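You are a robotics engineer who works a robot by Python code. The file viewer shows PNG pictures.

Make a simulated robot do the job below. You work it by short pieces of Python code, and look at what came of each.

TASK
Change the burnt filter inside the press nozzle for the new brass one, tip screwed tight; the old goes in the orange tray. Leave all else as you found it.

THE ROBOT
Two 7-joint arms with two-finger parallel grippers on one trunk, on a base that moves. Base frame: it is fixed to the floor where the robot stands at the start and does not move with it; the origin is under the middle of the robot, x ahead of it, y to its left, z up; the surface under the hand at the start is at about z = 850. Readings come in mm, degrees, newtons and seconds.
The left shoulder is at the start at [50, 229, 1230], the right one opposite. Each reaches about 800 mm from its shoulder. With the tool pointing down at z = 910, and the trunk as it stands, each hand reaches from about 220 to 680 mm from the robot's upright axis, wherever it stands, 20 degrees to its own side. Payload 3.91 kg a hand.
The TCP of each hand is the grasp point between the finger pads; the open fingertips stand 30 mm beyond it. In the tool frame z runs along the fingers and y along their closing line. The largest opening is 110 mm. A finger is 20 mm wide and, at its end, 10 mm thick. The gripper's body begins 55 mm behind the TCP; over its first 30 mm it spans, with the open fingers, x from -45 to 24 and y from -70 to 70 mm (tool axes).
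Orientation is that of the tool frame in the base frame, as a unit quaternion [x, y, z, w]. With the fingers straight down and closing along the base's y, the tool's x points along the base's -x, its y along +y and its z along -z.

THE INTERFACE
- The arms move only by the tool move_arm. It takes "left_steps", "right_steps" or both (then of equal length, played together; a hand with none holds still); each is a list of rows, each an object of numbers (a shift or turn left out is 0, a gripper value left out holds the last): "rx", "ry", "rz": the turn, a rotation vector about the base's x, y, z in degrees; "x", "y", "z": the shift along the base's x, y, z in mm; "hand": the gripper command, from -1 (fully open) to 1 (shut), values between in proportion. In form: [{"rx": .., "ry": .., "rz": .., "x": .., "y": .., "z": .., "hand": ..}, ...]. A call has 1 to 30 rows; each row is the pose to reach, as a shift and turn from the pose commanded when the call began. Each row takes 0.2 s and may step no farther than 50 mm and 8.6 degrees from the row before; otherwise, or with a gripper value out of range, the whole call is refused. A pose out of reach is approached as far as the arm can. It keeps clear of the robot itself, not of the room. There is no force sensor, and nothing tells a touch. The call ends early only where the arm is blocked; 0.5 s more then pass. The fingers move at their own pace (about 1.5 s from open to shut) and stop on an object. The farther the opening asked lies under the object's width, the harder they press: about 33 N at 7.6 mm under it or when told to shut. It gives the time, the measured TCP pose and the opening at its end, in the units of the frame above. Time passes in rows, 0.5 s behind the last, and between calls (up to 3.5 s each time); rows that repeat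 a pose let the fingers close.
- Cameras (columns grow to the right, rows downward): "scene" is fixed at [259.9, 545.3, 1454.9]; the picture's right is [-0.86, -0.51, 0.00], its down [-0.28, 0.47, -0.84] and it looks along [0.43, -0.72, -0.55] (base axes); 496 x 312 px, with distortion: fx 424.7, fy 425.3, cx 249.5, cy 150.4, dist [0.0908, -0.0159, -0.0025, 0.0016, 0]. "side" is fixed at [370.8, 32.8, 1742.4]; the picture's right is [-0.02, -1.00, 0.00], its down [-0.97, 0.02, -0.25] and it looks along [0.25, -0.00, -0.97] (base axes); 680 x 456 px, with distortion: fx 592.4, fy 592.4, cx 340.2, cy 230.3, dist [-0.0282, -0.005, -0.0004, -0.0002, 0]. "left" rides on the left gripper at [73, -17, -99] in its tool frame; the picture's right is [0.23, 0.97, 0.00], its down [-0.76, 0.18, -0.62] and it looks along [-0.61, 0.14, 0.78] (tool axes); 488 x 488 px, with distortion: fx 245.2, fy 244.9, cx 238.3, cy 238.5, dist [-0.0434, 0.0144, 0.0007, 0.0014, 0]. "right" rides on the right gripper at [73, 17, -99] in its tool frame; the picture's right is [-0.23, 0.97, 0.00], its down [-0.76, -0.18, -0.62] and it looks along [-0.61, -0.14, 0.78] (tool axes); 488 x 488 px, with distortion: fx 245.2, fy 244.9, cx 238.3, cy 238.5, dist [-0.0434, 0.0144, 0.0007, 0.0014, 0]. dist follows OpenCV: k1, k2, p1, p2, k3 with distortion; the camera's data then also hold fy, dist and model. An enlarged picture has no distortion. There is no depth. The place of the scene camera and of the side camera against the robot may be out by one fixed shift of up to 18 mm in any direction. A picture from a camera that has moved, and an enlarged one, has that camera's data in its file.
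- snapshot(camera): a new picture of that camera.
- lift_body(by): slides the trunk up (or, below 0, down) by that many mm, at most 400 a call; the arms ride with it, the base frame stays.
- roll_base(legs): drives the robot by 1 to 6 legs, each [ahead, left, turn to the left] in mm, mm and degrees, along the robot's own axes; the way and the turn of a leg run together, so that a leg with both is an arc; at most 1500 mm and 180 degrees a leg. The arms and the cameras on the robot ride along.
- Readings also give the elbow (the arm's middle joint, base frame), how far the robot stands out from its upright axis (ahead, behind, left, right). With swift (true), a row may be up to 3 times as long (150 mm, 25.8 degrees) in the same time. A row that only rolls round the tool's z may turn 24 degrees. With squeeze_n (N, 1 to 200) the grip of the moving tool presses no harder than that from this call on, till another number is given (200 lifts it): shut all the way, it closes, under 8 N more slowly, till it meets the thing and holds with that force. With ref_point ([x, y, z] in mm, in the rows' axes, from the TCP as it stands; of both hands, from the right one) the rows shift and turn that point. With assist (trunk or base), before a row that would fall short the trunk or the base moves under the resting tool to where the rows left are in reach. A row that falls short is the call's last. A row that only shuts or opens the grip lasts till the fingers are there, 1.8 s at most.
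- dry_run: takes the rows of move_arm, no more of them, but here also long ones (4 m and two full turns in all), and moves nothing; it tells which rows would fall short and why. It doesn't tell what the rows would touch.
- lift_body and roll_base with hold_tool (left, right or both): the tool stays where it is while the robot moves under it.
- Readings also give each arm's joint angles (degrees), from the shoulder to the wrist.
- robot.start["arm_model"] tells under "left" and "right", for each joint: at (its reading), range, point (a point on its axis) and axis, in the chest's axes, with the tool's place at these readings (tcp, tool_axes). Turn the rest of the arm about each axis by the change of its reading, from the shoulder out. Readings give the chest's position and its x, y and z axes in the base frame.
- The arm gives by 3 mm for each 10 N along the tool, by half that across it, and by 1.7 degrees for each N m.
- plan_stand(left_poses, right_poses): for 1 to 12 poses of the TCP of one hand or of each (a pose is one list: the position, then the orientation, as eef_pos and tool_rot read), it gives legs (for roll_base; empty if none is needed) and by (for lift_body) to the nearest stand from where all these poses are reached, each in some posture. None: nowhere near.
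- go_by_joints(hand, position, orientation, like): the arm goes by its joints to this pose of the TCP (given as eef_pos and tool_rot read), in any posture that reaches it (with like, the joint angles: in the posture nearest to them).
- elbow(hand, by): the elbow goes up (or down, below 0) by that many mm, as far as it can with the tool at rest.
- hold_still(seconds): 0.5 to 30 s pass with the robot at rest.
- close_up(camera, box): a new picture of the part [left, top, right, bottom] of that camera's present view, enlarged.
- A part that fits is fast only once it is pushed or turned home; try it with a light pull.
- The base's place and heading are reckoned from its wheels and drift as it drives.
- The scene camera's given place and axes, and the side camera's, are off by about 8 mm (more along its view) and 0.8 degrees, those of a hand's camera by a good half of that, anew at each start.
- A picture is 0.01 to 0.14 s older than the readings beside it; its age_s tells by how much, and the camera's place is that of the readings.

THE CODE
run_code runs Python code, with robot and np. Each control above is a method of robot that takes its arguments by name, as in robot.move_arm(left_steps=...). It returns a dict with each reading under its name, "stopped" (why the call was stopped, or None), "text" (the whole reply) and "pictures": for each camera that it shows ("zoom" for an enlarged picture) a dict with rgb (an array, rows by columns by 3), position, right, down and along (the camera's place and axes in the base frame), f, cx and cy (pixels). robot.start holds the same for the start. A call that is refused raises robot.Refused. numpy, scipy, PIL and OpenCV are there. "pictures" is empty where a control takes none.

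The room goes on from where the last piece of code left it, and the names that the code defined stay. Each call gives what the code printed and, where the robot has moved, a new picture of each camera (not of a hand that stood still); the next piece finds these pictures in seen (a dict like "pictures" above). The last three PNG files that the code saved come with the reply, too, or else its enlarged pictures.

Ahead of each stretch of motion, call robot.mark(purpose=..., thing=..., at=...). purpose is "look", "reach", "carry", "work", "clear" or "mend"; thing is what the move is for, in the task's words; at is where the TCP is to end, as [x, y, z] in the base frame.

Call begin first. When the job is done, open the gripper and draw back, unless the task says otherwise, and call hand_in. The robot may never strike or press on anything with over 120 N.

Request:
begin()

```text
The code runs in /workdir/runs/start0.
time: 0.0
left_eef_pos: [388.7, 149.1, 1137.0]
left_tool_rot: [-0.001, 1.0, -0.001, 0.001]
left_width: 110.0
left_joint angles: [95.1, 42.4, -77.2, 115.0, -79.5, 103.0, -105.8]
left_elbow: [288.5, 422.6, 1257.3]
right_eef_pos: [391.2, -143.3, 1157.0]
right_tool_rot: [0.0, 1.0, 0.0, 0.0]
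right_width: 110.0
right_joint angles: [89.6, 38.5, -66.8, 112.7, -80.9, 111.2, -104.1]
right_elbow: [305.9, -408.1, 1236.6]
trunk travel left (down, up): [-450.0, 53.0]
robot x, y, heading: [0.3, 4.1, 0.1]
stands out: [436.0, 295.0, 488.0, 475.0]
chest position: [0.0, 0.1, 1230.5]
chest axes: [[1.0, 0.0, 0.0], [0.0, 1.0, 0.0], [0.0, 0.0, 1.0]]
at 0 s; pictures: scene, right, left, side
```

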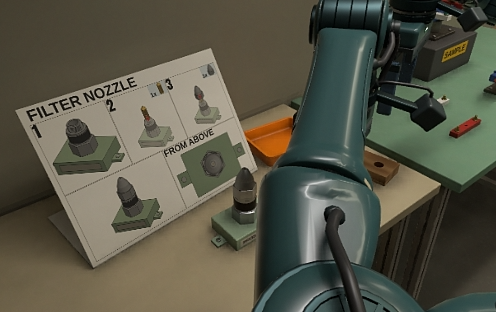

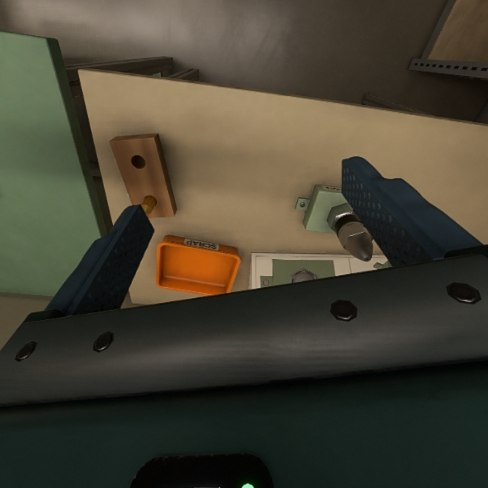

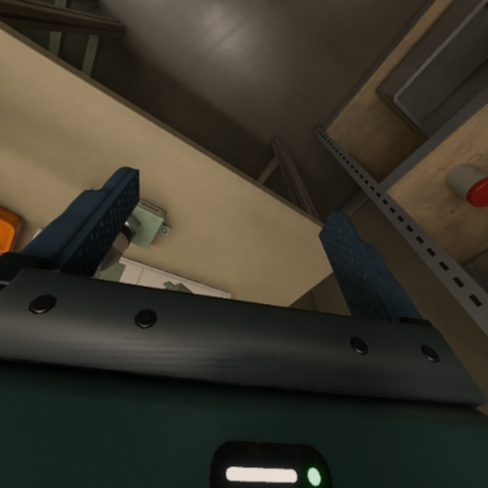

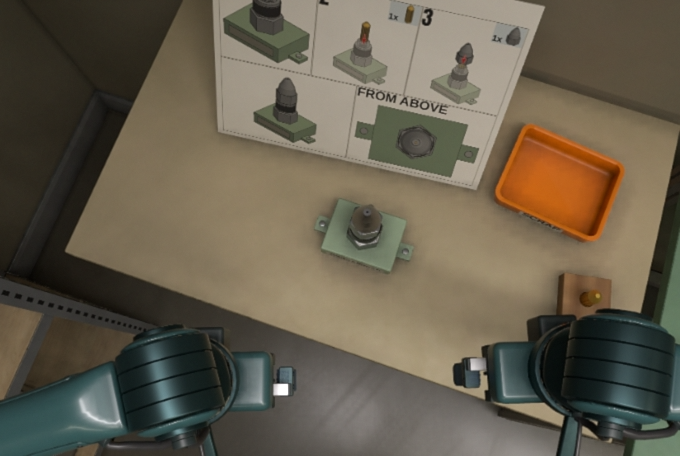

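```python
import numpy as np
from PIL import Image
print(robot.start.keys())
print(robot.start['arm_model'])
for k,v in robot.start['pictures'].items():
    print(k,{a:b for a,b in v.items() if a!='rgb'})
def cu(cam,box,name):
    r=robot.close_up(camera=cam,box=box)
    p=r['pictures']['zoom']
    Image.fromarray(p['rgb']).save(name+'.png')
    print(name,p['rgb'].shape,{a:b for a,b in p.items() if a!='rgb'})
    return p
z1=cu('scene',[10,40,260,270],'z1')
z2=cu('side',[200,0,550,200],'z2')
z3=cu('side',[305,180,425,290],'z3')
```

```text
dict_keys(['stopped', 'text', 'time', 'left_eef_pos', 'left_tool_rot', 'left_width', 'left_joint angles', 'left_elbow', 'right_eef_pos', 'right_tool_rot', 'right_width', 'right_joint angles', 'right_elbow', 'trunk travel left (down, up)', 'robot x, y, heading', 'stands out', 'chest position', 'chest axes', 'pictures', 'arm_model'])
{'left': {'at': [95.11, 42.44, -77.19, 115.0, -79.55, 103.01, -105.76], 'range': [[-66.0, 170.0], [-23.0, 147.0], [-147.0, 147.0], [2.0, 144.0], [-164.0, 164.0], [-115.0, 115.0], [-172.0, 172.0]], 'point': [[50.0, 164.6, 0.0], [50.0, 229.0, 0.0], [118.4, 291.8, 6.1], [290.6, 423.8, 25.9], [334.8, 340.0, 51.2], [388.9, 148.7, 97.2], [389.0, 148.7, 42.2]], 'axis': [[0.0, -1.0, 0.0], [-0.089, 0.0, 0.996], [-0.735, -0.6748, -0.0657], [0.2358, -0.1637, -0.9579], [-0.2655, 0.9374, -0.2255], [0.9621, 0.2727, 0.0009], [-0.0009, 0.0002, 1.0]], 'slides': [False, False, False, False, False, False, False], 'tcp': [389.1, 148.7, -92.8], 'tool_axes': [[-1.0, -0.0011, -0.0009], [-0.0011, 1.0, -0.0002], [0.0009, -0.0002, -1.0]]}, 'right': {'at': [89.62, 38.54, -66.8, 112.74, -80.94, 111.21, -104.14], 'range': [[-66.0, 170.0], [-23.0, 147.0], [-147.0, 147.0], [2.0, 144.0], [-164.0, 164.0], [-115.0, 115.0], [-172.0, 172.0]],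 'point': [[50.0, -164.6, 0.0], [50.0, -229.0, 0.0], [122.7, -286.9, -0.5], [304.0, -407.8, 6.2], [344.8, -326.9, 43.8], [391.3, -142.5, 117.6], [391.3, -142.5, 62.6]], 'axis': [[0.0, -1.0, 0.0], [-0.0066, 0.0, -1.0], [0.7822, -0.6231, -0.0052], [-0.2393, -0.3081, 0.9208], [0.2283, 0.9039, 0.3618], [-0.9696, 0.2446, 0.0008], [-0.0008, 0.0002, -1.0]], 'slides': [False, False, False, False, False, False, False], 'tcp': [391.2, -142.5, -72.4], 'tool_axes': [[-1.0, 0.0003, 0.0008], [0.0003, 1.0, 0.0002], [-0.0008, 0.0002, -1.0]]}}
scene {'position': array([ 259.9,  545.3, 1454.9]), 'right': array([-0.8585, -0.5128,  0.    ]), 'down': array([-0.2812,  0.4709, -0.8362]), 'along': array([ 0.4288, -0.7179, -0.5485]), 'f': 424.7, 'cx': 249.5, 'cy': 150.4, 'fy': 425.3, 'dist': array([ 0.0908, -0.0159, -0.0025,  0.0016,  0.    ]), 'model': 'radial', 'age_s': 0.047}
right {'position': array([ 317.4, -125. , 1256.1]), 'right': array([ 2.286e-01,  9.735e-01, -5.000e-04]), 'down': array([ 0.7608, -0.1785,  0.6239]), 'along': array([ 0.6073, -0.143 , -0.7815]), 'f': 245.2, 'cx': 238.3, 'cy': 238.5, 'fy': 244.9, 'dist': array([-0.0434,  0.0144,  0.0007,  0.0014,  0.    ]), 'model': 'radial', 'age_s': 0.016}
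left {'position': array([ 317.8,  131.6, 1235.7]), 'right': array([-0.2273,  0.9738, -0.0017]), 'down': array([0.761 , 0.1787, 0.6237]), 'along': array([ 0.6077,  0.1404, -0.7817]), 'f': 245.2, 'cx': 238.3, 'cy': 238.5, 'fy': 244.9, 'dist': array([-0.0434,  0.0144,  0.0007,  0.0014,  0.    ]), 'model': 'radial', 'age_s': 0.044}
side {'position': array([ 370.8,   32.8, 1742.4]), 'right': array([-0.0158, -0.9999,  0.    ]), 'down': array([-0.969 ,  0.0153, -0.2468]), 'along': array([ 0.2467, -0.0039, -0.9691]), 'f': 592.4, 'cx': 340.2, 'cy': 230.3, 'fy': 592.4, 'dist': array([-0.0282, -0.005 , -0.0004, -0.0002,  0.    ]), 'model': 'radial', 'age_s': 0.045}
z1 (312, 496, 3) {'position': array([ 259.9,  545.3, 1454.9]), 'right': array([-0.8585, -0.5128,  0.    ]), 'down': array([-0.2812,  0.4709, -0.8362]), 'along': array([ 0.4288, -0.7179, -0.5485]), 'f': 579.9, 'cx': 349.3, 'cy': 149.2, 'age_s': 0.047}
z2 (455, 680, 3) {'position': array([ 370.8,   32.8, 1742.4]), 'right': array([-0.0158, -0.9999,  0.    ]), 'down': array([-0.969 ,  0.0153, -0.2468]), 'along': array([ 0.2467, -0.0039, -0.9691]), 'f': 1142.4, 'cx': 271.8, 'cy': 453.1, 'age_s': 0.045}
z3 (455, 680, 3) {'position': array([ 370.8,   32.8, 1742.4]), 'right': array([-0.0158, -0.9999,  0.    ]), 'down': array([-0.969 ,  0.0153, -0.2468]), 'along': array([ 0.2467, -0.0039, -0.9691]), 'f': 2451.5, 'cx': 237.2, 'cy': 208.2, 'age_s': 0.045}
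at 0 s; pictures: z1.png, z2.png, z3.png
```

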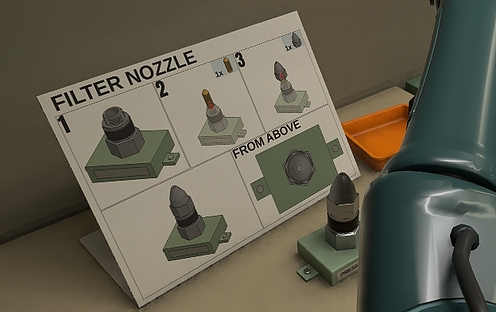

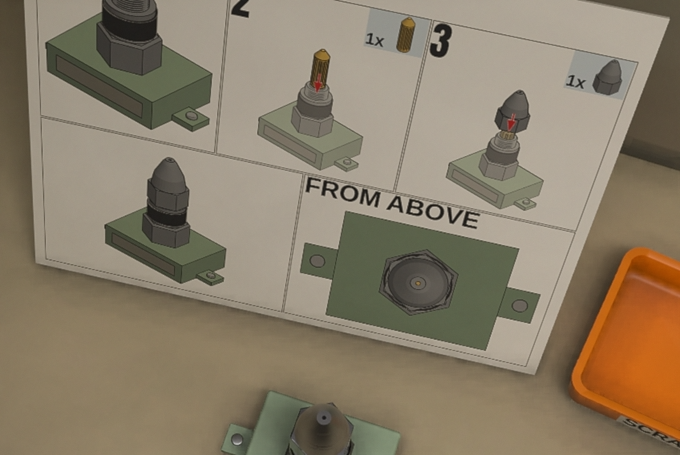

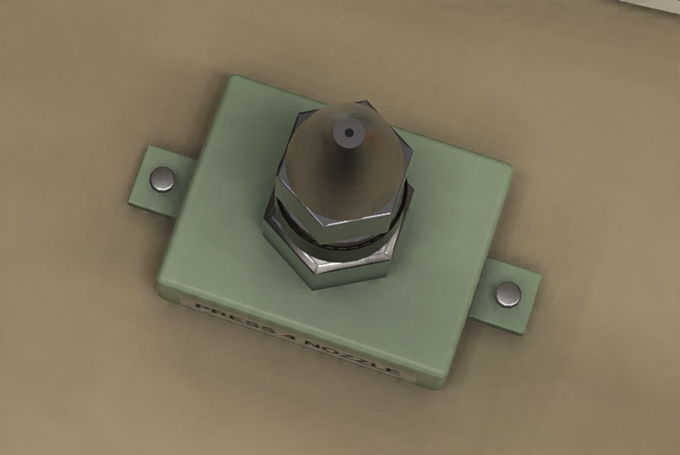

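```python
z4=cu('scene',[205,160,285,255],'z4')
z5=cu('scene',[110,60,230,160],'z5')
z6=cu('side',[540,250,640,330],'z6')
```

```text
z4 (312, 496, 3) {'position': array([ 259.9,  545.3, 1454.9]), 'right': array([-0.8585, -0.5128,  0.    ]), 'down': array([-0.2812,  0.4709, -0.8362]), 'along': array([ 0.4288, -0.7179, -0.5485]), 'f': 1400.5, 'cx': 262.8, 'cy': -31.7, 'age_s': 0.047}
z5 (312, 496, 3) {'position': array([ 259.9,  545.3, 1454.9]), 'right': array([-0.8585, -0.5128,  0.    ]), 'down': array([-0.2812,  0.4709, -0.8362]), 'along': array([ 0.4288, -0.7179, -0.5485]), 'f': 1332.3, 'cx': 495.6, 'cy': 281.4, 'age_s': 0.047}
z6 (455, 680, 3) {'position': array([ 370.8,   32.8, 1742.4]), 'right': array([-0.0158, -0.9999,  0.    ]), 'down': array([-0.969 ,  0.0153, -0.2468]), 'along': array([ 0.2467, -0.0039, -0.9691]), 'f': 3333.8, 'cx': -1075.7, 'cy': -111.4, 'age_s': 0.045}
at 0 s; pictures: z4.png, z5.png, z6.png
```

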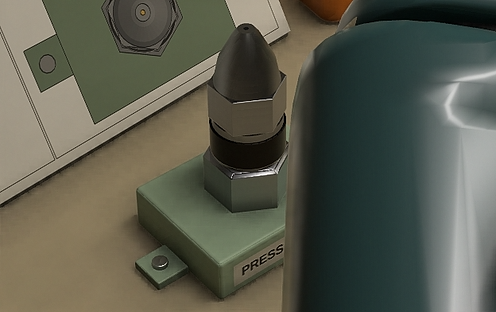

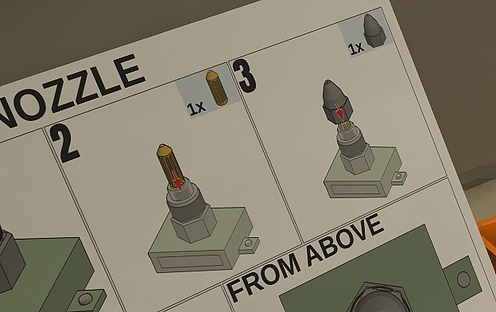

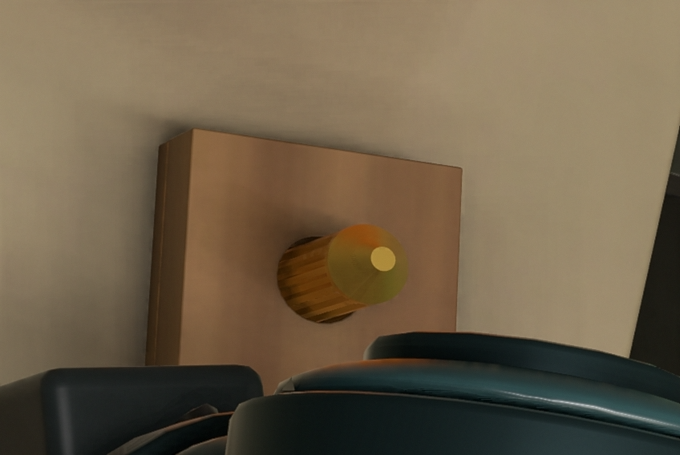

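```python
z7=cu('right',[290,175,390,275],'z7')
z8=cu('right',[95,125,195,225],'z8')
z9=cu('side',[320,0,440,90],'z9')
```

```text
z7 (488, 488, 3) {'position': array([ 317.4, -125. , 1256.1]), 'right': array([ 2.286e-01,  9.735e-01, -5.000e-04]), 'down': array([ 0.7608, -0.1785,  0.6239]), 'along': array([ 0.6073, -0.143 , -0.7815]), 'f': 1170.4, 'cx': -247.0, 'cy': 310.1, 'age_s': 0.016}
z8 (488, 488, 3) {'position': array([ 317.4, -125. , 1256.1]), 'right': array([ 2.286e-01,  9.735e-01, -5.000e-04]), 'down': array([ 0.7608, -0.1785,  0.6239]), 'along': array([ 0.6073, -0.143 , -0.7815]), 'f': 1156.9, 'cx': 692.8, 'cy': 550.5, 'age_s': 0.016}
z9 (455, 680, 3) {'position': array([ 370.8,   32.8, 1742.4]), 'right': array([-0.0158, -0.9999,  0.    ]), 'down': array([-0.969 ,  0.0153, -0.2468]), 'along': array([ 0.2467, -0.0039, -0.9691]), 'f': 2966.8, 'cx': 139.5, 'cy': 1159.1, 'age_s': 0.045}
at 0 s; pictures: z7.png, z8.png, z9.png
```

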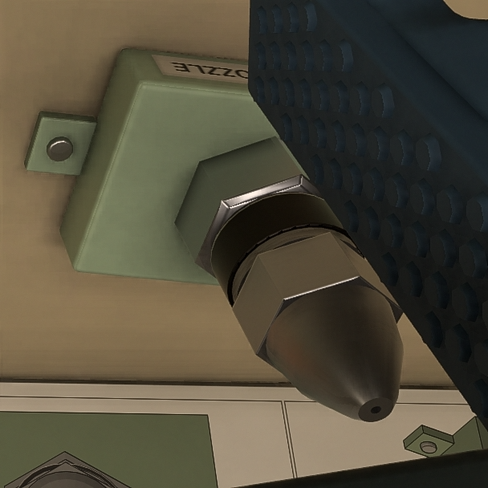

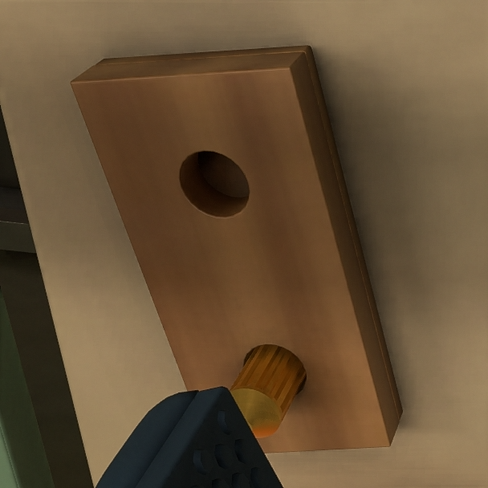

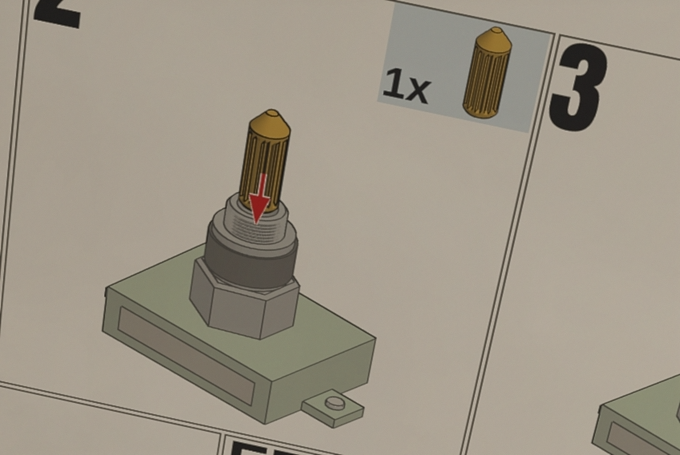

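```python
import cv2
from scipy.spatial.transform import Rotation as Rot
np.set_printoptions(precision=2,suppress=True)
def ray(p,u,v):
    if 'dist' in p and p['dist'] is not None:
        K=np.array([[p['f'],0,p['cx']],[0,p.get('fy',p['f']),p['cy']],[0,0,1.]])
        x,y=cv2.undistortPoints(np.array([[[u,v]]],float),K,np.array(p['dist'],float))[0,0]
    else:
        x=(u-p['cx'])/p['f'];y=(v-p['cy'])/p['f']
    d=x*np.array(p['right'])+y*np.array(p['down'])+np.array(p['along'])
    return np.array(p['position'],float),d/np.linalg.norm(d)
def tri(*obs):
    A=np.zeros((3,3));b=np.zeros(3);rs=[]
    for p,u,v in obs:
        o,d=ray(p,u,v);M=np.eye(3)-np.outer(d,d);A+=M;b+=M@o;rs.append((o,d))
    X=np.linalg.solve(A,b)
    return X,[round(float(np.linalg.norm(np.cross(X-o,d))),1) for o,d in rs]
def onz(p,u,v,z):
    o,d=ray(p,u,v);return o+d*(z-o[2])/d[2]
def proj(p,X):
    X=np.array(X,float)-np.array(p['position']);c=np.array([X@p['right'],X@p['down'],X@p['along']])
    if 'dist' in p and p['dist'] is not None:
        K=np.array([[p['f'],0,p['cx']],[0,p.get('fy',p['f']),p['cy']],[0,0,1.]])
        return cv2.projectPoints(c[None],np.zeros(3),np.zeros(3),K,np.array(p['dist'],float))[0][0,0]
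    return np.array([p['f']*c[0]/c[2]+p['cx'],p['f']*c[1]/c[2]+p['cy']])
print('tip',tri((z3,349,132),(z4,246,27),(z7,375,409)))
print('tip side/right',tri((z3,349,132),(z7,375,409)))
print('tip scene/right',tri((z4,246,27),(z7,375,409)))
print('tip scene/side',tri((z4,246,27),(z3,349,132)))
print('screwL',tri((z3,162,179),(z4,160,262)))
print('screwR',tri((z3,508,294),(z7,60,149)))
print('block corner',tri((z6,194,129),(z8,390,446)))
print('block hole',tri((z6,320,280),(z8,276,372)))
z10=cu('left',[90,185,190,285],'z10')
z11=cu('side',[480,110,640,250],'z11')
z12=cu('scene',[340,125,420,205],'z12')
```

```text
tip (array([591.05,  -1.03, 999.06]), [8.2, 5.7, 4.2])
tip side/right (array([ 580.22,   -5.44, 1014.17]), [0.5, 0.5])
tip scene/right (array([596.25,   1.98, 997.88]), [1.4, 1.4])
tip scene/side (array([592.27,  -4.11, 991.96]), [6.1, 6.1])
screwL (array([614.96,  59.4 , 851.15]), [5.7, 5.7])
screwR (array([555.17, -66.81, 889.09]), [0.3, 0.3])
block corner (array([ 515.2 , -286.68,  910.21]), [3.8, 3.8])
block hole (array([ 477.13, -313.12,  910.9 ]), [4.4, 4.4])
z10 (488, 488, 3) {'position': array([ 317.8,  131.6, 1235.7]), 'right': array([-0.23,  0.97, -0.  ]), 'down': array([0.76, 0.18, 0.62]), 'along': array([ 0.61,  0.14, -0.78]), 'f': 1164.5, 'cx': 717.7, 'cy': 261.3, 'age_s': 0.044}
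z11 (455, 680, 3) {'position': array([ 370.8,   32.8, 1742.4]), 'right': array([-0.02, -1.  ,  0.  ]), 'down': array([-0.97,  0.02, -0.25]), 'along': array([ 0.25, -0.  , -0.97]), 'f': 1910.1, 'cx': -373.6, 'cy': 391.1, 'age_s': 0.045}
z12 (312, 496, 3) {'position': array([ 259.9,  545.3, 1454.9]), 'right': array([-0.86, -0.51,  0.  ]), 'down': array([-0.28,  0.47, -0.84]), 'along': array([ 0.43, -0.72, -0.55]), 'f': 1665.0, 'cx': -257.6, 'cy': 98.6, 'age_s': 0.047}
at 0 s; pictures: z10.png, z11.png, z12.png
```

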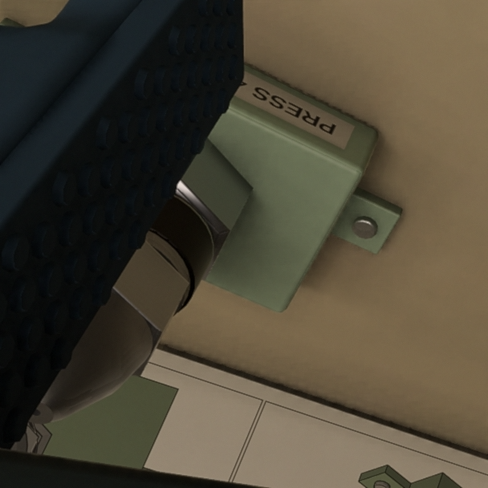

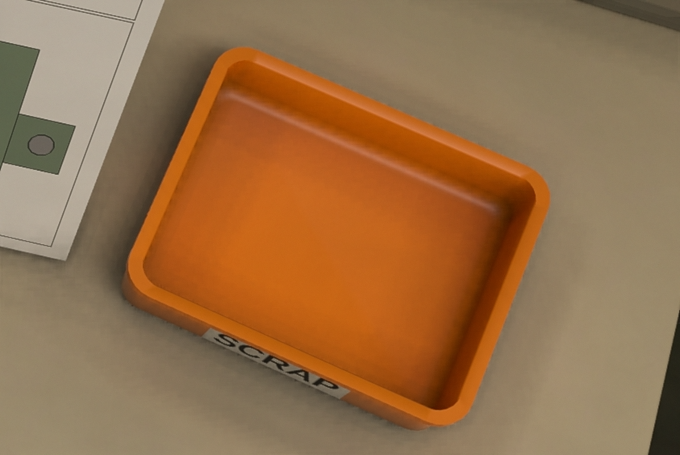

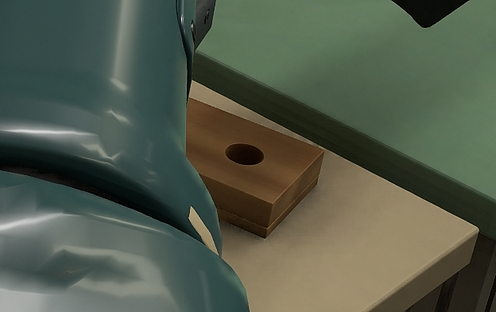

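```python
from scipy.optimize import least_squares
S=robot.start['pictures']
def big(p,name,k=2):
    im=Image.fromarray(p['rgb']);im.resize((im.width*k,im.height*k),Image.LANCZOS).save(name+'.png')
f1=cu('left',[75,150,175,250],'f1')
f2=cu('left',[300,195,400,295],'f2')
big(z4,'z4b',2)
```

```text
f1 (488, 488, 3) {'position': array([ 317.8,  131.6, 1235.7]), 'right': array([-0.23,  0.97, -0.  ]), 'down': array([0.76, 0.18, 0.62]), 'along': array([ 0.61,  0.14, -0.78]), 'f': 1152.1, 'cx': 786.6, 'cy': 429.8, 'age_s': 0.044}
f2 (488, 488, 3) {'position': array([ 317.8,  131.6, 1235.7]), 'right': array([-0.23,  0.97, -0.  ]), 'down': array([0.76, 0.18, 0.62]), 'along': array([ 0.61,  0.14, -0.78]), 'f': 1169.4, 'cx': -294.7, 'cy': 212.8, 'age_s': 0.044}
at 0 s; pictures: f1.png, f2.png, z4b.png
```

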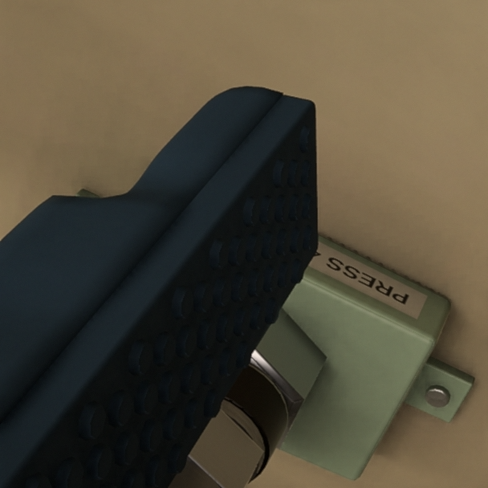

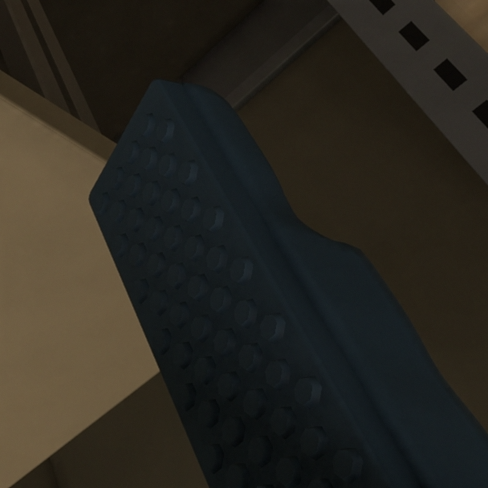

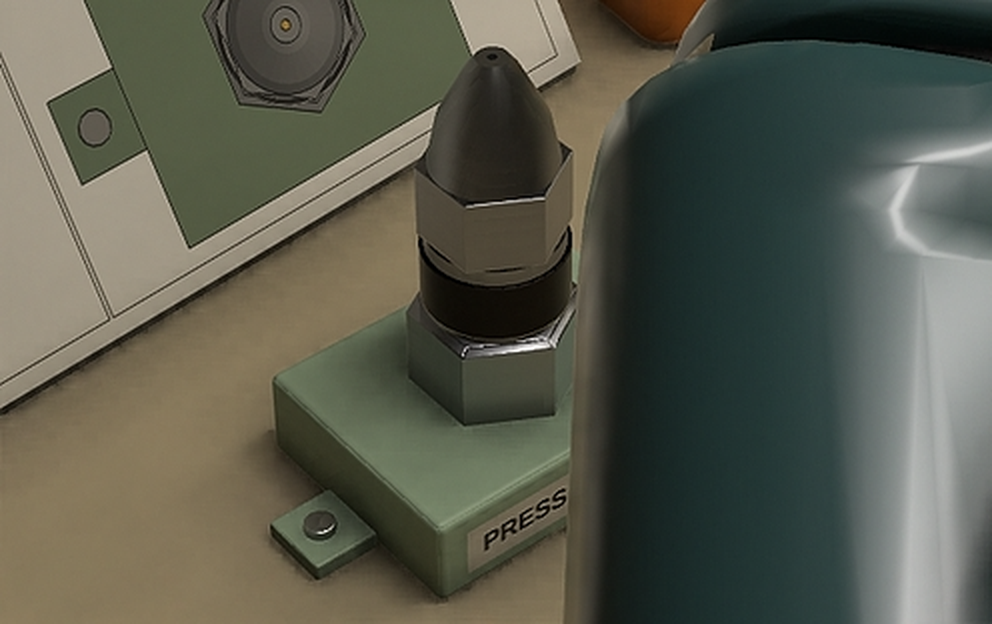

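```python
def corr(p,cam,C):
    # C[cam]=(dt(3), dr(3) deg) in the camera's own axes
    dt,dr=C[cam][:3],C[cam][3:]
    R=np.array([p['right'],p['down'],p['along']],float).T
    R2=R@Rot.from_rotvec(np.radians(dr)).as_matrix()
    q=dict(p);q['position']=np.array(p['position'],float)+R@dt
    q['right'],q['down'],q['along']=R2.T
    return q
P0=dict(cx=595,cy=0,yaw=-18,a=50,b=38,zb=880,s=63,zs=857,t=72,w=11,zt=854,ztip=990,R=24,zh=955,zh0=935,hy=0,z0=850,R2=27,hy2=0,zl=905)
def model(P,name):
    c=np.array([P['cx'],P['cy']]);y=np.radians(P['yaw']);ex=np.array([np.cos(y),np.sin(y)]);ey=np.array([-np.sin(y),np.cos(y)])
    def L(u,v,z): return np.r_[c+u*ex+v*ey,z]
    def H(r,ang,z): return np.r_[c+r*np.array([np.cos(np.radians(ang)),np.sin(np.radians(ang))]),z]
    T={'sL':L(0,P['s'],P['zs']),'sR':L(0,-P['s'],P['zs']),
       'bFL':L(P['b'],P['a'],P['zb']),'bFR':L(P['b'],-P['a'],P['zb']),'bNL':L(-P['b'],P['a'],P['zb']),'bNR':L(-P['b'],-P['a'],P['zb']),
       'tFL':L(P['w'],P['t'],P['zt']),'tNL':L(-P['w'],P['t'],P['zt']),'tFR':L(P['w'],-P['t'],P['zt']),'tNR':L(-P['w'],-P['t'],P['zt']),
       'tNL0':L(-P['w'],P['t'],P['z0']),
       'tip':L(0,0,P['ztip'])}
    if name in T: return T[name]
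    k=int(name[1])
    if name[0]=='h': return H(P['R'],P['hy']+60*k,P['zh'])
    if name[0]=='g': return H(P['R'],P['hy']+60*k,P['zh0'])
    if name[0]=='l': return H(P['R2'],P['hy2']+60*k,P['zb'])
for uv in [(367,100),(299,113),(277,176),(324,225),(391,212),(412,151)]:
    X=onz(z3,*uv,955);print(X)
H=np.array([onz(z3,*uv,955) for uv in [(367,100),(299,113),(277,176),(324,225),(391,212),(412,151)]])
c=H.mean(0);print(c,np.degrees(np.arctan2(H[:,1]-c[1],H[:,0]-c[0])),np.linalg.norm(H-c,axis=1))
```

```text
[607.98 -14.46 955.  ]
[603.8    8.43 955.  ]
[582.08  16.22 955.  ]
[565.06   1.01 955.  ]
[569.14 -21.3  955.  ]
[590.   -28.95 955.  ]
[586.34  -6.51 955.  ] [ -20.19   40.55  100.61  160.55 -139.32  -80.74] [23.05 22.97 23.13 22.58 22.69 22.74]
at 0 s; pictures: none, as the robot has not moved
```

```python
P0.update(hy=-20,hy2=-20,yaw=-20)
OBS=[]
def add(p,cam,d,k=1,sig=1.0):
    for n,(u,v) in d.items(): OBS.append((p,cam,n,u/k,v/k,sig))
add(z3,'side',dict(sL=(162,179),sR=(508,294),bFL=(231,75),bFR=(514,166),bNL=(159,281),bNR=(443,377),tFL=(148,145),tNL=(128,201),tFR=(543,275),tNR=(525,331),tip=(349,132),
   h0=(367,100),h1=(299,113),h2=(277,176),h3=(324,225),h4=(391,212),h5=(412,151),l3=(314,289),l4=(387,275),l2=(263,233)),sig=1.5)
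add(z4,'scene',dict(sL=(320,523),tip=(492,56),bFL=(274,378),bNL=(440,530),tFL=(271,524),tNL=(316,566),tNL0=(317,578),h1=(417,166),h2=(466,206),h3=(546,198),h4=(573,150),g2=(466,271),g3=(546,261),g1=(416,229),l2=(464,423),l3=(554,415),l1=(409,376)),k=2,sig=1.0)
add(z7,'right',dict(sR=(60,149),tNR=(39,117),tFR=(25,169),bNR=(138,82),bFR=(75,269),tip=(375,409),h4=(284,302),h3=(359,279),h5=(256,354),g4=(258,258),g3=(331,234),g5=(233,308),l4=(199,162),l3=(274,138),l5=(175,223)),sig=1.8)
add(z10,'left',dict(sL=(365,228),tNL=(402,211),tFL=(377,253),bNL=(361,172),bFL=(285,309),h2=(161,332),g2=(189,283),l2=(253,188)),sig=1.8)
# free points
add(z6,'side',dict(F_blk1=(194,129)),sig=2); add(z8,'right',dict(F_blk1=(390,446)),sig=1.5)
add(z8,'right',dict(F_hole2=(214,183),F_blk2=(291,68),F_blk3=(71,82)),sig=1.5); add(z12,'scene',dict(F_hole2=(244,154),F_blk2=(274,204),F_blk3=(324,150)),sig=1.5)
add(z2,'side',dict(F_cR=(537,374),F_cL=(36,264)),sig=1.5); add(z4,'scene',dict(F_cR=(580,65)),k=2,sig=1.5); add(z1,'scene',dict(F_cL=(138,308)),sig=1.5)
add(S['right'],'right',dict(F_tR=(78,70)),sig=1); add(z12,'scene',dict(F_tR=(478,229)),sig=3)
SIG={'side':[10,10,14,.6,.6,.6],'scene':[10,10,14,.6,.6,.6],'left':[2.5,2.5,4,.35,.35,.35],'right':[2.5,2.5,4,.35,.35,.35]}
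def BA(OBS,P0,extra=None,verbose=True):
    cams=list(SIG);keys=list(P0)
    free=sorted({o[2] for o in OBS if o[2].startswith('F_')})
    F0=[tri(*[(o[0],o[3],o[4]) for o in OBS if o[2]==n])[0] for n in free]
    x0=np.r_[[P0[k] for k in keys],np.zeros(6*len(cams)),np.ravel(F0)]
    def un(x):
        P=dict(zip(keys,x));i=len(keys);C={c:x[i+6*j:i+6*j+6] for j,c in enumerate(cams)};i+=6*len(cams)
        F={n:x[i+3*j:i+3*j+3] for j,n in enumerate(free)};return P,C,F
    def res(x):
        P,C,F=un(x);r=[];cache={}
        for p,cam,n,u,v,s in OBS:
            if id(p) not in cache: cache[id(p)]=corr(p,cam,C)
            X=F[n] if n in F else model(P,n)
            r+=list((proj(cache[id(p)],X)-[u,v])/s)
        for c in cams: r+=list(C[c]/SIG[c])
        r+=[(P[k]-P0[k])/50 for k in keys]
        if extra: r+=list(extra(P,C,F))
        return np.array(r)
    s=least_squares(res,x0,loss='soft_l1',f_scale=2)
    P,C,F=un(s.x);sd=np.sqrt(np.diag(np.linalg.inv(s.jac.T@s.jac)))
    if verbose:
        print({k:(round(P[k],1),round(sd[i],1)) for i,k in enumerate(keys)})
        for c in cams: print(c,C[c])
        for n in F: print(n,F[n])
        r=res(s.x)[:2*len(OBS)].reshape(-1,2)
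        print('rms',np.sqrt((r**2).mean()),[(o[1],o[2],np.round(e,1)) for o,e in zip(OBS,r) if np.abs(e).max()>2.2])
    return P,C,F
P,C,F=BA(OBS,P0,extra=lambda P,C,F:[(P['z0']-850)/5])
```

```text
{'cx': (np.float64(598.2), np.float64(3.7)), 'cy': (np.float64(-2.1), np.float64(2.6)), 'yaw': (np.float64(-19.8), np.float64(0.3)), 'a': (np.float64(54.2), np.float64(0.6)), 'b': (np.float64(40.8), np.float64(0.5)), 'zb': (np.float64(881.9), np.float64(3.9)), 's': (np.float64(67.4), np.float64(0.7)), 'zs': (np.float64(860.6), np.float64(4.1)), 't': (np.float64(77.3), np.float64(0.8)), 'w': (np.float64(11.4), np.float64(0.3)), 'zt': (np.float64(857.8), np.float64(4.1)), 'ztip': (np.float64(998.2), np.float64(3.2)), 'R': (np.float64(22.7), np.float64(0.3)), 'zh': (np.float64(962.4), np.float64(3.4)), 'zh0': (np.float64(938.8), np.float64(3.5)), 'hy': (np.float64(-20.1), np.float64(0.5)), 'z0': (np.float64(853.5), np.float64(4.1)), 'R2': (np.float64(26.5), np.float64(0.4)), 'hy2': (np.float64(-20.3), np.float64(0.6)), 'zl': (np.float64(905.0), np.float64(50.0))}
side [ -0.53 -11.12   3.54   0.16  -0.26   0.17]
scene [ 0.54 -8.65  7.14 -0.31 -0.08  0.33]
left [ 2.62 -1.63 -1.88 -0.02  0.28  0.16]
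right [-1.18  0.75  4.98  0.03 -0.04  0.08]
F_blk1 [ 533.47 -297.21  879.56]
F_blk2 [ 395.76 -272.91  878.7 ]
F_blk3 [ 384.21 -342.25  877.78]
F_cL [778.2  228.41 856.13]
F_cR [ 674.07 -184.29  852.3 ]
F_hole2 [ 424.21 -314.38  877.44]
F_tR [ 291.24 -348.16  850.6 ]
rms 0.6481564015626735 []
at 0 s; pictures: none, as the robot has not moved
```

```python
AM=robot.start['arm_model']
def fk(side,q,chest=(0,0,1230.5)):
    m=AM[side];R=np.eye(3);t=np.zeros(3);pts=[]
    for i in range(7):
        a=np.array(m['axis'][i]);a/=np.linalg.norm(a);p=np.array(m['point'][i])
        pts.append(R@p+t+chest)
        Ri=Rot.from_rotvec(a*np.radians(q[i]-m['at'][i])).as_matrix()
        t=R@(p-Ri@p)+t;R=R@Ri
    return R@np.array(m['tcp'])+t+chest,R@np.array(m['tool_axes']).T,np.array(pts)
def Rdown(yaw): return Rot.from_euler('z',yaw,degrees=True)*Rot.from_quat([0,1,0,0])
def ik(side,pos,R,q0):
    lo,hi=np.array(AM[side]['range']).T.copy();lo[6]=-400;hi[6]=400
    def r(q):
        p,Rm,_=fk(side,q);return np.r_[p-pos,200*(Rot.from_matrix(Rm)*R.inv()).as_rotvec(),0.002*(q-q0)]
    s=least_squares(r,np.clip(q0,lo+.1,hi-.1),bounds=(lo,hi));return s.x,np.linalg.norm(s.fun[:6])
for yaw in (40,-20,-80):
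    print(yaw,ik('left',np.array([598,-2,968]),Rdown(yaw),np.array(AM['left']['at'])))
for yaw in (0,-20,30):
    print('R',yaw,ik('right',np.array([598,-2,985]),Rdown(yaw),np.array(AM['right']['at'])))
print('tray',onz(corr(z11,'side',C),335,245,855),[onz(corr(z11,'side',C),u,v,890) for u,v in [(228,42),(556,180),(458,436),(122,286)]])
print(ik('right',np.array([640,-290,930]),Rdown(0),np.array(AM['right']['at'])))
r=robot.dry_run(left_steps=[dict(x=209,y=-151,z=-100,rz=-80),dict(x=209,y=-151,z=-170,rz=-80)]);print(r['text'])
r=robot.dry_run(left_steps=[dict(x=209,y=-151,z=-100,rz=-20),dict(x=209,y=-151,z=-170,rz=-20)]);print(r['text'])
r=robot.dry_run(right_steps=[dict(x=207,y=141,z=-100),dict(x=207,y=141,z=-175),dict(x=207,y=141,z=-100),dict(x=250,y=-147,z=-150),dict(x=250,y=-147,z=-240)]);print(r['text'])
print(robot.plan_stand(left_poses=[[598,-2,965,0,1,0,0],[598,-2,1060,0,1,0,0]],right_poses=[[598,-2,975,0,1,0,0],[598,-2,1060,0,1,0,0],[640,-290,920,0,1,0,0],[505,-328,915,0,1,0,0]])['text'])
```

```text
40 (array([  82.56,   -7.69,  -90.35,   30.48,  -94.33,   83.98, -101.58]), np.float64(0.0005371671490222111))
-20 (array([  82.7 ,   -7.69,  -90.82,   30.49,  -93.84,   83.85, -161.56]), np.float64(0.0006979532921638835))
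-80 (array([  82.8 ,   -7.68,  -91.19,   30.52,  -93.45,   83.74, -221.53]), np.float64(0.0008645286481102151))
R 0 (array([  82.43,   -6.03,  -84.15,   33.47,  -99.67,   87.37, -140.66]), np.float64(0.0005335984041122793))
R -20 (array([  82.31,   -6.05,  -83.74,   33.46, -100.09,   87.49, -120.69]), np.float64(0.0004869707205588956))
R 30 (array([  82.6 ,   -6.01,  -84.7 ,   33.48,  -99.11,   87.19, -170.63]), np.float64(0.0006056036804134184))
tray [ 678.04 -313.31  855.  ] [array([ 770.32, -259.47,  890.  ]), array([ 696.66, -407.43,  890.  ]), array([ 573.59, -345.58,  890.  ]), array([ 648.18, -198.29,  890.  ])]
(array([  77.65,   18.53,  -82.15,   26.11,  -98.64,   81.19, -172.56]), np.float64(0.0008140078533968272))
left hand would fall short: row 1, 2 (row 1: joint 7 at its end (1 is at the shoulder); short by 97.0 mm and 28.0 degrees; another posture of the arm reaches the last pose; with assist the robot looks for a place from which the rows are in reach)
every row is in reach
every row is in reach
legs: [[150.0, 0.0, 0.0]]
by: 0.0
at 0 s; pictures: scene, side
```

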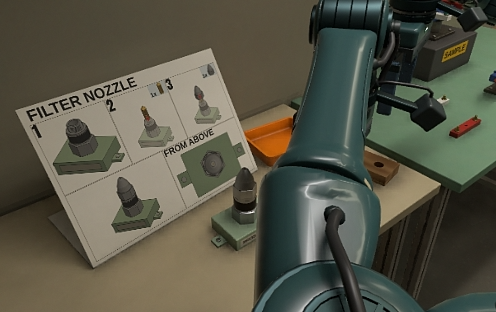

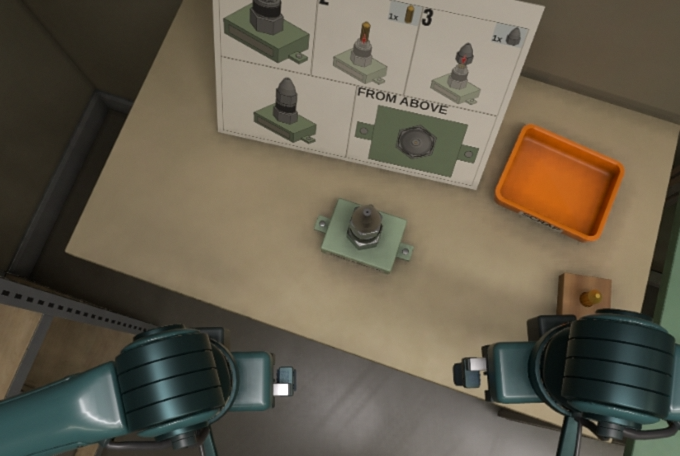

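```python
print('card top',tri((corr(S['side'],'side',C),544,6),(corr(z1,'scene',C),299,11)))
CMD={s:dict(p=np.array(robot.start[s+'_eef_pos'],float),R=Rot.from_quat(robot.start[s+'_tool_rot'])) for s in('left','right')}
LAST=[robot.start]
def hv(w): return float(np.clip(1-2*w/110,-1,1))
def yawof(R):
    M=R.as_matrix();return np.degrees(np.arctan2(-M[1,0],-M[0,0]))
def show(r,sides=('left','right')):
    print('t',r['time'],'stopped',r['stopped'])
    for s in sides:
        R=Rot.from_quat(r[s+'_tool_rot'])
        print(s,np.array(r[s+'_eef_pos']),'yaw %.1f'%yawof(R),'zaxis',np.round(np.degrees(R.as_matrix()[:2,2]),2),'w',r[s+'_width'],'| cmd',CMD[s]['p'],'%.1f'%yawof(CMD[s]['R']),'| q',np.array(r[s+'_joint angles']))
def mkrows(side,poses):
    # poses: list of (pos,R,hand or None), absolute
    rows=[]
    for p,R,h in poses:
        d=np.array(p,float)-CMD[side]['p'];rv=np.degrees((R*CMD[side]['R'].inv()).as_rotvec())
        row=dict(x=float(d[0]),y=float(d[1]),z=float(d[2]),rx=float(rv[0]),ry=float(rv[1]),rz=float(rv[2]))
        if h is not None: row['hand']=float(h)
        rows.append(row)
    return rows
def play(left=None,right=None,dry=False,**kw):
    a={}
    if left: a['left_steps']=mkrows('left',left)
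    if right: a['right_steps']=mkrows('right',right)
    if dry:
        r=robot.dry_run(**a);print(r['text']);return r
    r=robot.move_arm(**a,**kw)
    for s,ps in(('left',left),('right',right)):
        if ps: CMD[s]=dict(p=np.array(ps[-1][0],float),R=ps[-1][1])
    LAST[0]=r
    if r['stopped']: print('STOPPED',r['text'])
    show(r,[s for s,ps in(('left',left),('right',right)) if ps])
    return r
from scipy.spatial.transform import Slerp
def path(side,pts,R1=None,n=10,hand=None,blend=25,start=None,rspan=(0,1)):
    # rounded polyline from the commanded pose through pts, eased in and out
    p0,R0=(CMD[side]['p'],CMD[side]['R']) if start is None else start
    W=[np.array(p0,float)]+[np.array(p,float) for p in pts];D=[W[0]]
    for i in range(1,len(W)-1):
        a,b,c=W[i-1],W[i],W[i+1]
        r=min(blend,np.linalg.norm(b-a)*.5,np.linalg.norm(c-b)*.5)
        u=b+(a-b)/np.linalg.norm(a-b)*r;v=b+(c-b)/np.linalg.norm(c-b)*r
        for t in np.linspace(0,1,12): D.append((1-t)**2*u+2*t*(1-t)*b+t*t*v)
    D.append(W[-1]);D=np.array(D);s=np.r_[0,np.cumsum(np.linalg.norm(np.diff(D,axis=0),axis=1)+1e-9)];s/=s[-1]
    R1=R0 if R1 is None else R1
    sl=Slerp([0,1],Rot.concatenate([R0,R1]));out=[]
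    tt=np.linspace(0,1,201);vel=np.minimum(1,np.minimum(tt,1-tt)/.25+.05);e=np.cumsum(vel);e=(e-e[0])/(e[-1]-e[0])
    for k in range(1,n+1):
        u=float(np.interp(k/n,tt,e))
        w=float(np.clip((u-rspan[0])/(rspan[1]-rspan[0]),0,1))
        out.append((np.array([np.interp(u,s,D[:,j]) for j in range(3)]),sl(w),hand))
    return out
robot.mark(purpose='reach',thing='nozzle tip',at=[598,-2,1030])
r=play(left=path('left',[(598,-2,1075),(598,-2,1030)],Rdown(-20),n=11,hand=hv(72),blend=45))
```

```text
card top (array([ 816.13, -219.11, 1118.13]), [2.8, 2.8])
t 2.6 stopped None
left [ 599.    -1.9 1029.8] yaw -20.1 zaxis [-0.17  0.38] w 72.0 | cmd [ 598.   -2. 1030.] -20.0 | q [  87.9   -6.8  -86.4   32.7  -94.3   90.7 -160.7]
at 3 s; pictures: scene, left, side
```

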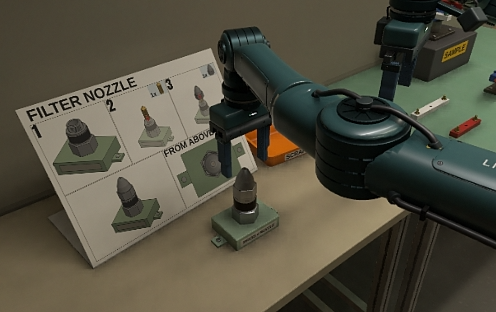

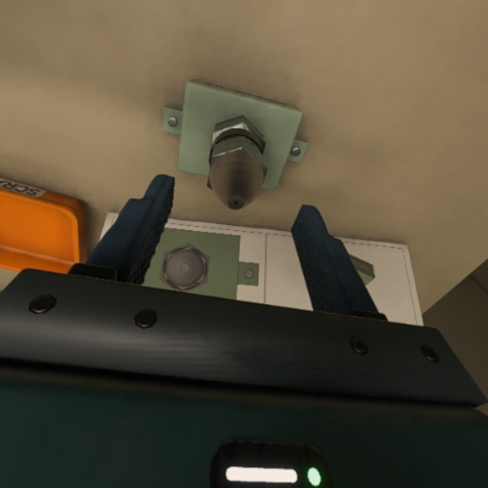

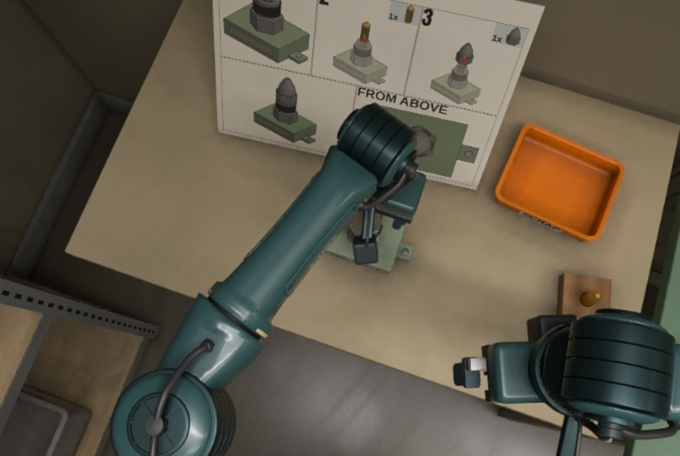

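```python
r1=r
a1=cu('left',[155,70,315,230],'a1')
a2=cu('scene',[200,140,300,255],'a2');big(a2,'a2b',2)
a3=cu('left',[135,130,335,290],'a3');big(a3,'a3b',2);big(a1,'a1b',2)
```

```text
a1 (488, 488, 3) {'position': array([ 525.5,    6.2, 1129.1]), 'right': array([0.12, 0.99, 0.  ]), 'down': array([ 0.78, -0.1 ,  0.62]), 'along': array([ 0.62, -0.07, -0.79]), 'f': 728.4, 'cx': 254.9, 'cy': 513.3, 'age_s': 0.016}
a2 (312, 496, 3) {'position': array([ 259.9,  545.3, 1454.9]), 'right': array([-0.86, -0.51,  0.  ]), 'down': array([-0.28,  0.47, -0.84]), 'along': array([ 0.43, -0.72, -0.55]), 'f': 1155.7, 'cx': 246.7, 'cy': 28.3, 'age_s': 0.019}
a3 (488, 488, 3) {'position': array([ 525.5,    6.2, 1129.1]), 'right': array([0.12, 0.99, 0.  ]), 'down': array([ 0.78, -0.1 ,  0.62]), 'along': array([ 0.62, -0.07, -0.79]), 'f': 589.4, 'cx': 252.7, 'cy': 314.1, 'age_s': 0.016}
at 3 s; pictures: a3.png, a3b.png, a1b.png
```

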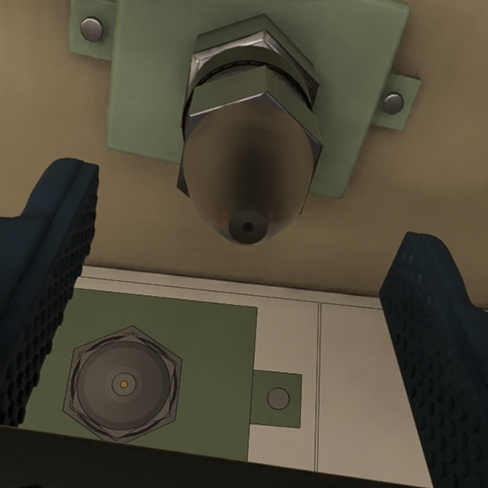

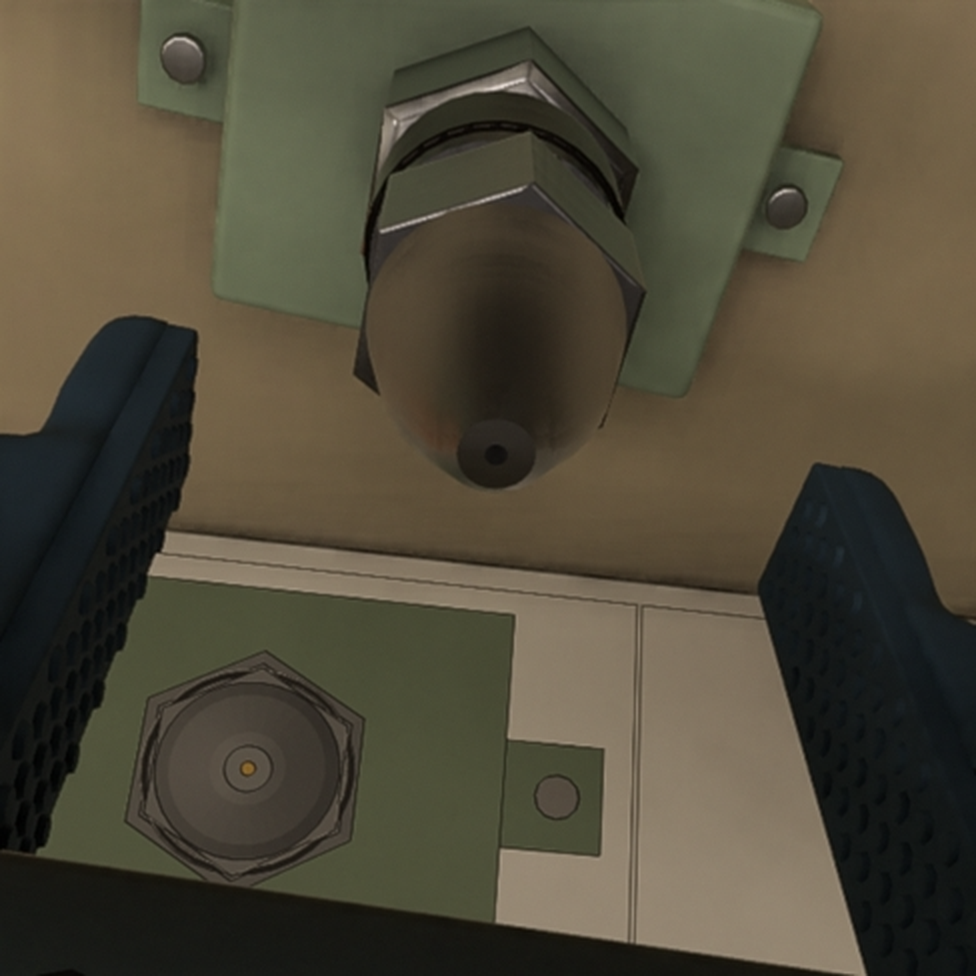

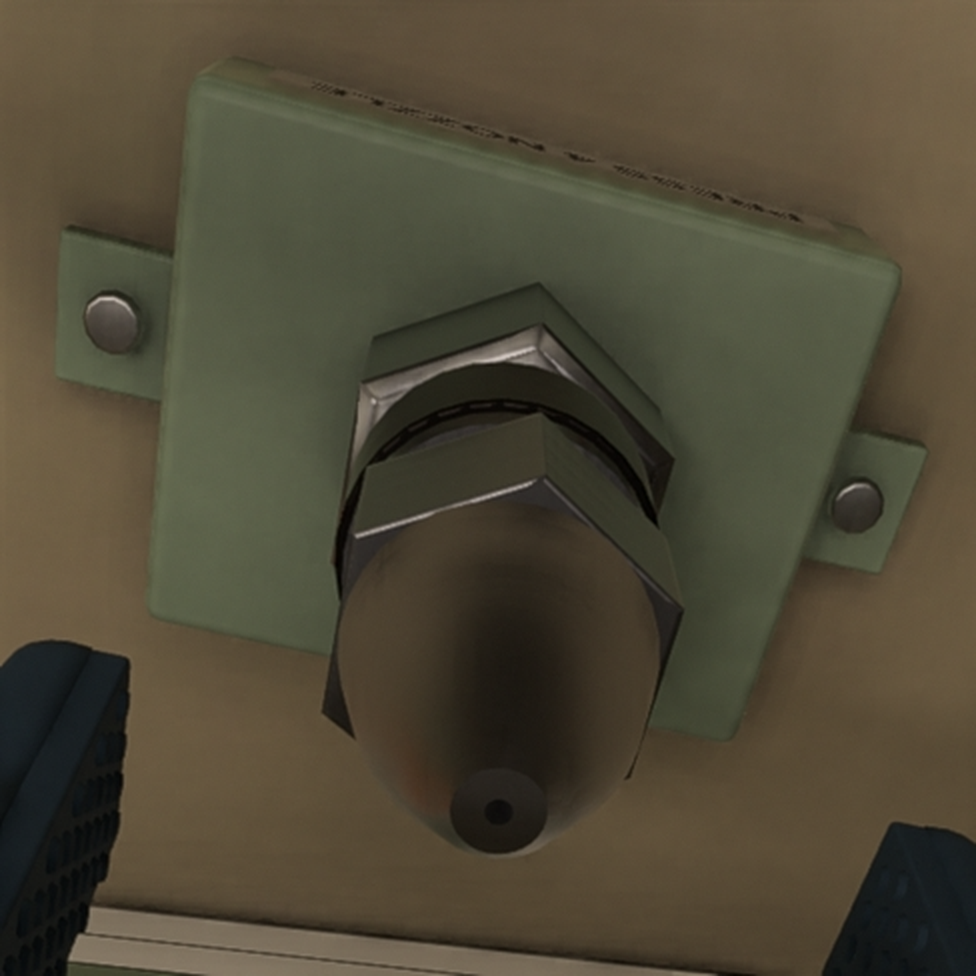

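```python
def add(p,cam,d,k=1,sig=1.0):
    for n,(u,v) in d.items(): OBS.append((p,cam,n,(u+.5)/k-.5,(v+.5)/k-.5,sig))
add(a1,'left',dict(sR=(111,321),sL=(857,506),tNR=(62,229),tFR=(56,377),tNL=(927,448),tFL=(881,572),bNR=(192,82),bFR=(148,614),bNL=(902,268),bFL=(735,741),tip=(498,811),
  h3=(545,477),h4=(355,537),h2=(683,610),h5=(323,712),h1=(629,778),g3=(541,413),g4=(368,466),l3=(539,283),l4=(372,337),l2=(660,410)),k=2,sig=1.0)
TOOLP={}
def toolpose(r,s): return np.array(r[s+'_eef_pos'],float),Rot.from_quat(r[s+'_tool_rot']),r[s+'_width']
_model0=model
def model(P,name):
    if name.startswith('T_'):
        _,key,sx,sy=name.split('_');p,R,w=TOOLP[key]
        return p+R.apply([int(sx)*P['xf'],int(sy)*(w/2+P['dyf']),P['zf']])
    return _model0(P,name)
P0.update(xf=9,dyf=0,zf=30)
TOOLP['L0']=toolpose(robot.start,'left');TOOLP['L1']=toolpose(r1,'left');TOOLP['R0']=toolpose(robot.start,'right')
add(f1,'left',{'T_L0_1_-1':(315,100),'T_L0_-1_-1':(318,247)},sig=2.5)
add(f2,'left',{'T_L0_1_1':(154,79),'T_L0_-1_1':(88,198)},sig=2.5)
add(a3,'left',{'T_L1_1_-1':(198,330),'T_L1_-1_-1':(190,476),'T_L1_1_1':(814,463),'T_L1_-1_1':(758,588)},k=2,sig=1.5)
ext=lambda P,C,F:[(P['z0']-850)/5,(P['zf']-30)/1,(P['dyf'])/1]
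P,C,F=BA(OBS,P0,extra=ext)
f3=cu('right',[100,190,200,290],'f3')
f4=cu('right',[320,140,420,240],'f4')
big(a2,'a2b',2)
```

```text
{'cx': (np.float64(597.6), np.float64(0.9)), 'cy': (np.float64(-1.6), np.float64(0.2)), 'yaw': (np.float64(-19.7), np.float64(0.1)), 'a': (np.float64(53.5), np.float64(0.2)), 'b': (np.float64(40.3), np.float64(0.2)), 'zb': (np.float64(882.5), np.float64(2.0)), 's': (np.float64(66.6), np.float64(0.3)), 'zs': (np.float64(861.1), np.float64(2.1)), 't': (np.float64(76.2), np.float64(0.3)), 'w': (np.float64(11.5), np.float64(0.1)), 'zt': (np.float64(858.2), np.float64(2.1)), 'ztip': (np.float64(997.5), np.float64(1.7)), 'R': (np.float64(22.5), np.float64(0.1)), 'zh': (np.float64(962.2), np.float64(1.7)), 'zh0': (np.float64(938.5), np.float64(1.8)), 'hy': (np.float64(-20.0), np.float64(0.2)), 'z0': (np.float64(854.1), np.float64(2.2)), 'R2': (np.float64(26.3), np.float64(0.2)), 'hy2': (np.float64(-20.1), np.float64(0.4)), 'zl': (np.float64(905.0), np.float64(50.0)), 'xf': (np.float64(9.7), np.float64(0.2)), 'dyf': (np.float64(1.4), np.float64(0.5)), 'zf': (np.float64(29.6), np.float64(1.0))}
side [ -0.31 -11.66  13.54   0.08  -0.29   0.06]
scene [ 1.22 -8.02 15.09 -0.36 -0.12  0.19]
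left [ 0.78 -2.73  1.53  0.05  0.34 -0.24]
right [0.14 0.46 9.09 0.06 0.1  0.03]
F_blk1 [ 534.26 -293.7   879.36]
F_blk2 [ 397.53 -269.51  880.  ]
F_blk3 [ 386.21 -337.76  879.35]
F_cL [775.15 226.64 856.16]
F_cR [ 672.67 -181.4   853.27]
F_hole2 [ 425.68 -310.33  878.77]
F_tR [ 294.47 -343.69  852.68]
rms 0.7534533845179872 [('left', 'T_L1_1_1', array([-1. ,  2.2]))]
f3 (488, 488, 3) {'position': array([ 317.5, -125.1, 1256. ]), 'right': array([ 0.23,  0.97, -0.  ]), 'down': array([ 0.76, -0.18,  0.62]), 'along': array([ 0.61, -0.14, -0.78]), 'f': 1170.4, 'cx': 671.2, 'cy': 237.0, 'age_s': 0.021}
f4 (488, 488, 3) {'position': array([ 317.5, -125.1, 1256. ]), 'right': array([ 0.23,  0.97, -0.  ]), 'down': array([ 0.76, -0.18,  0.62]), 'along': array([ 0.61, -0.14, -0.78]), 'f': 1154.0, 'cx': -385.7, 'cy': 478.3, 'age_s': 0.021}
at 3 s; pictures: f3.png, f4.png, a2b.png
```

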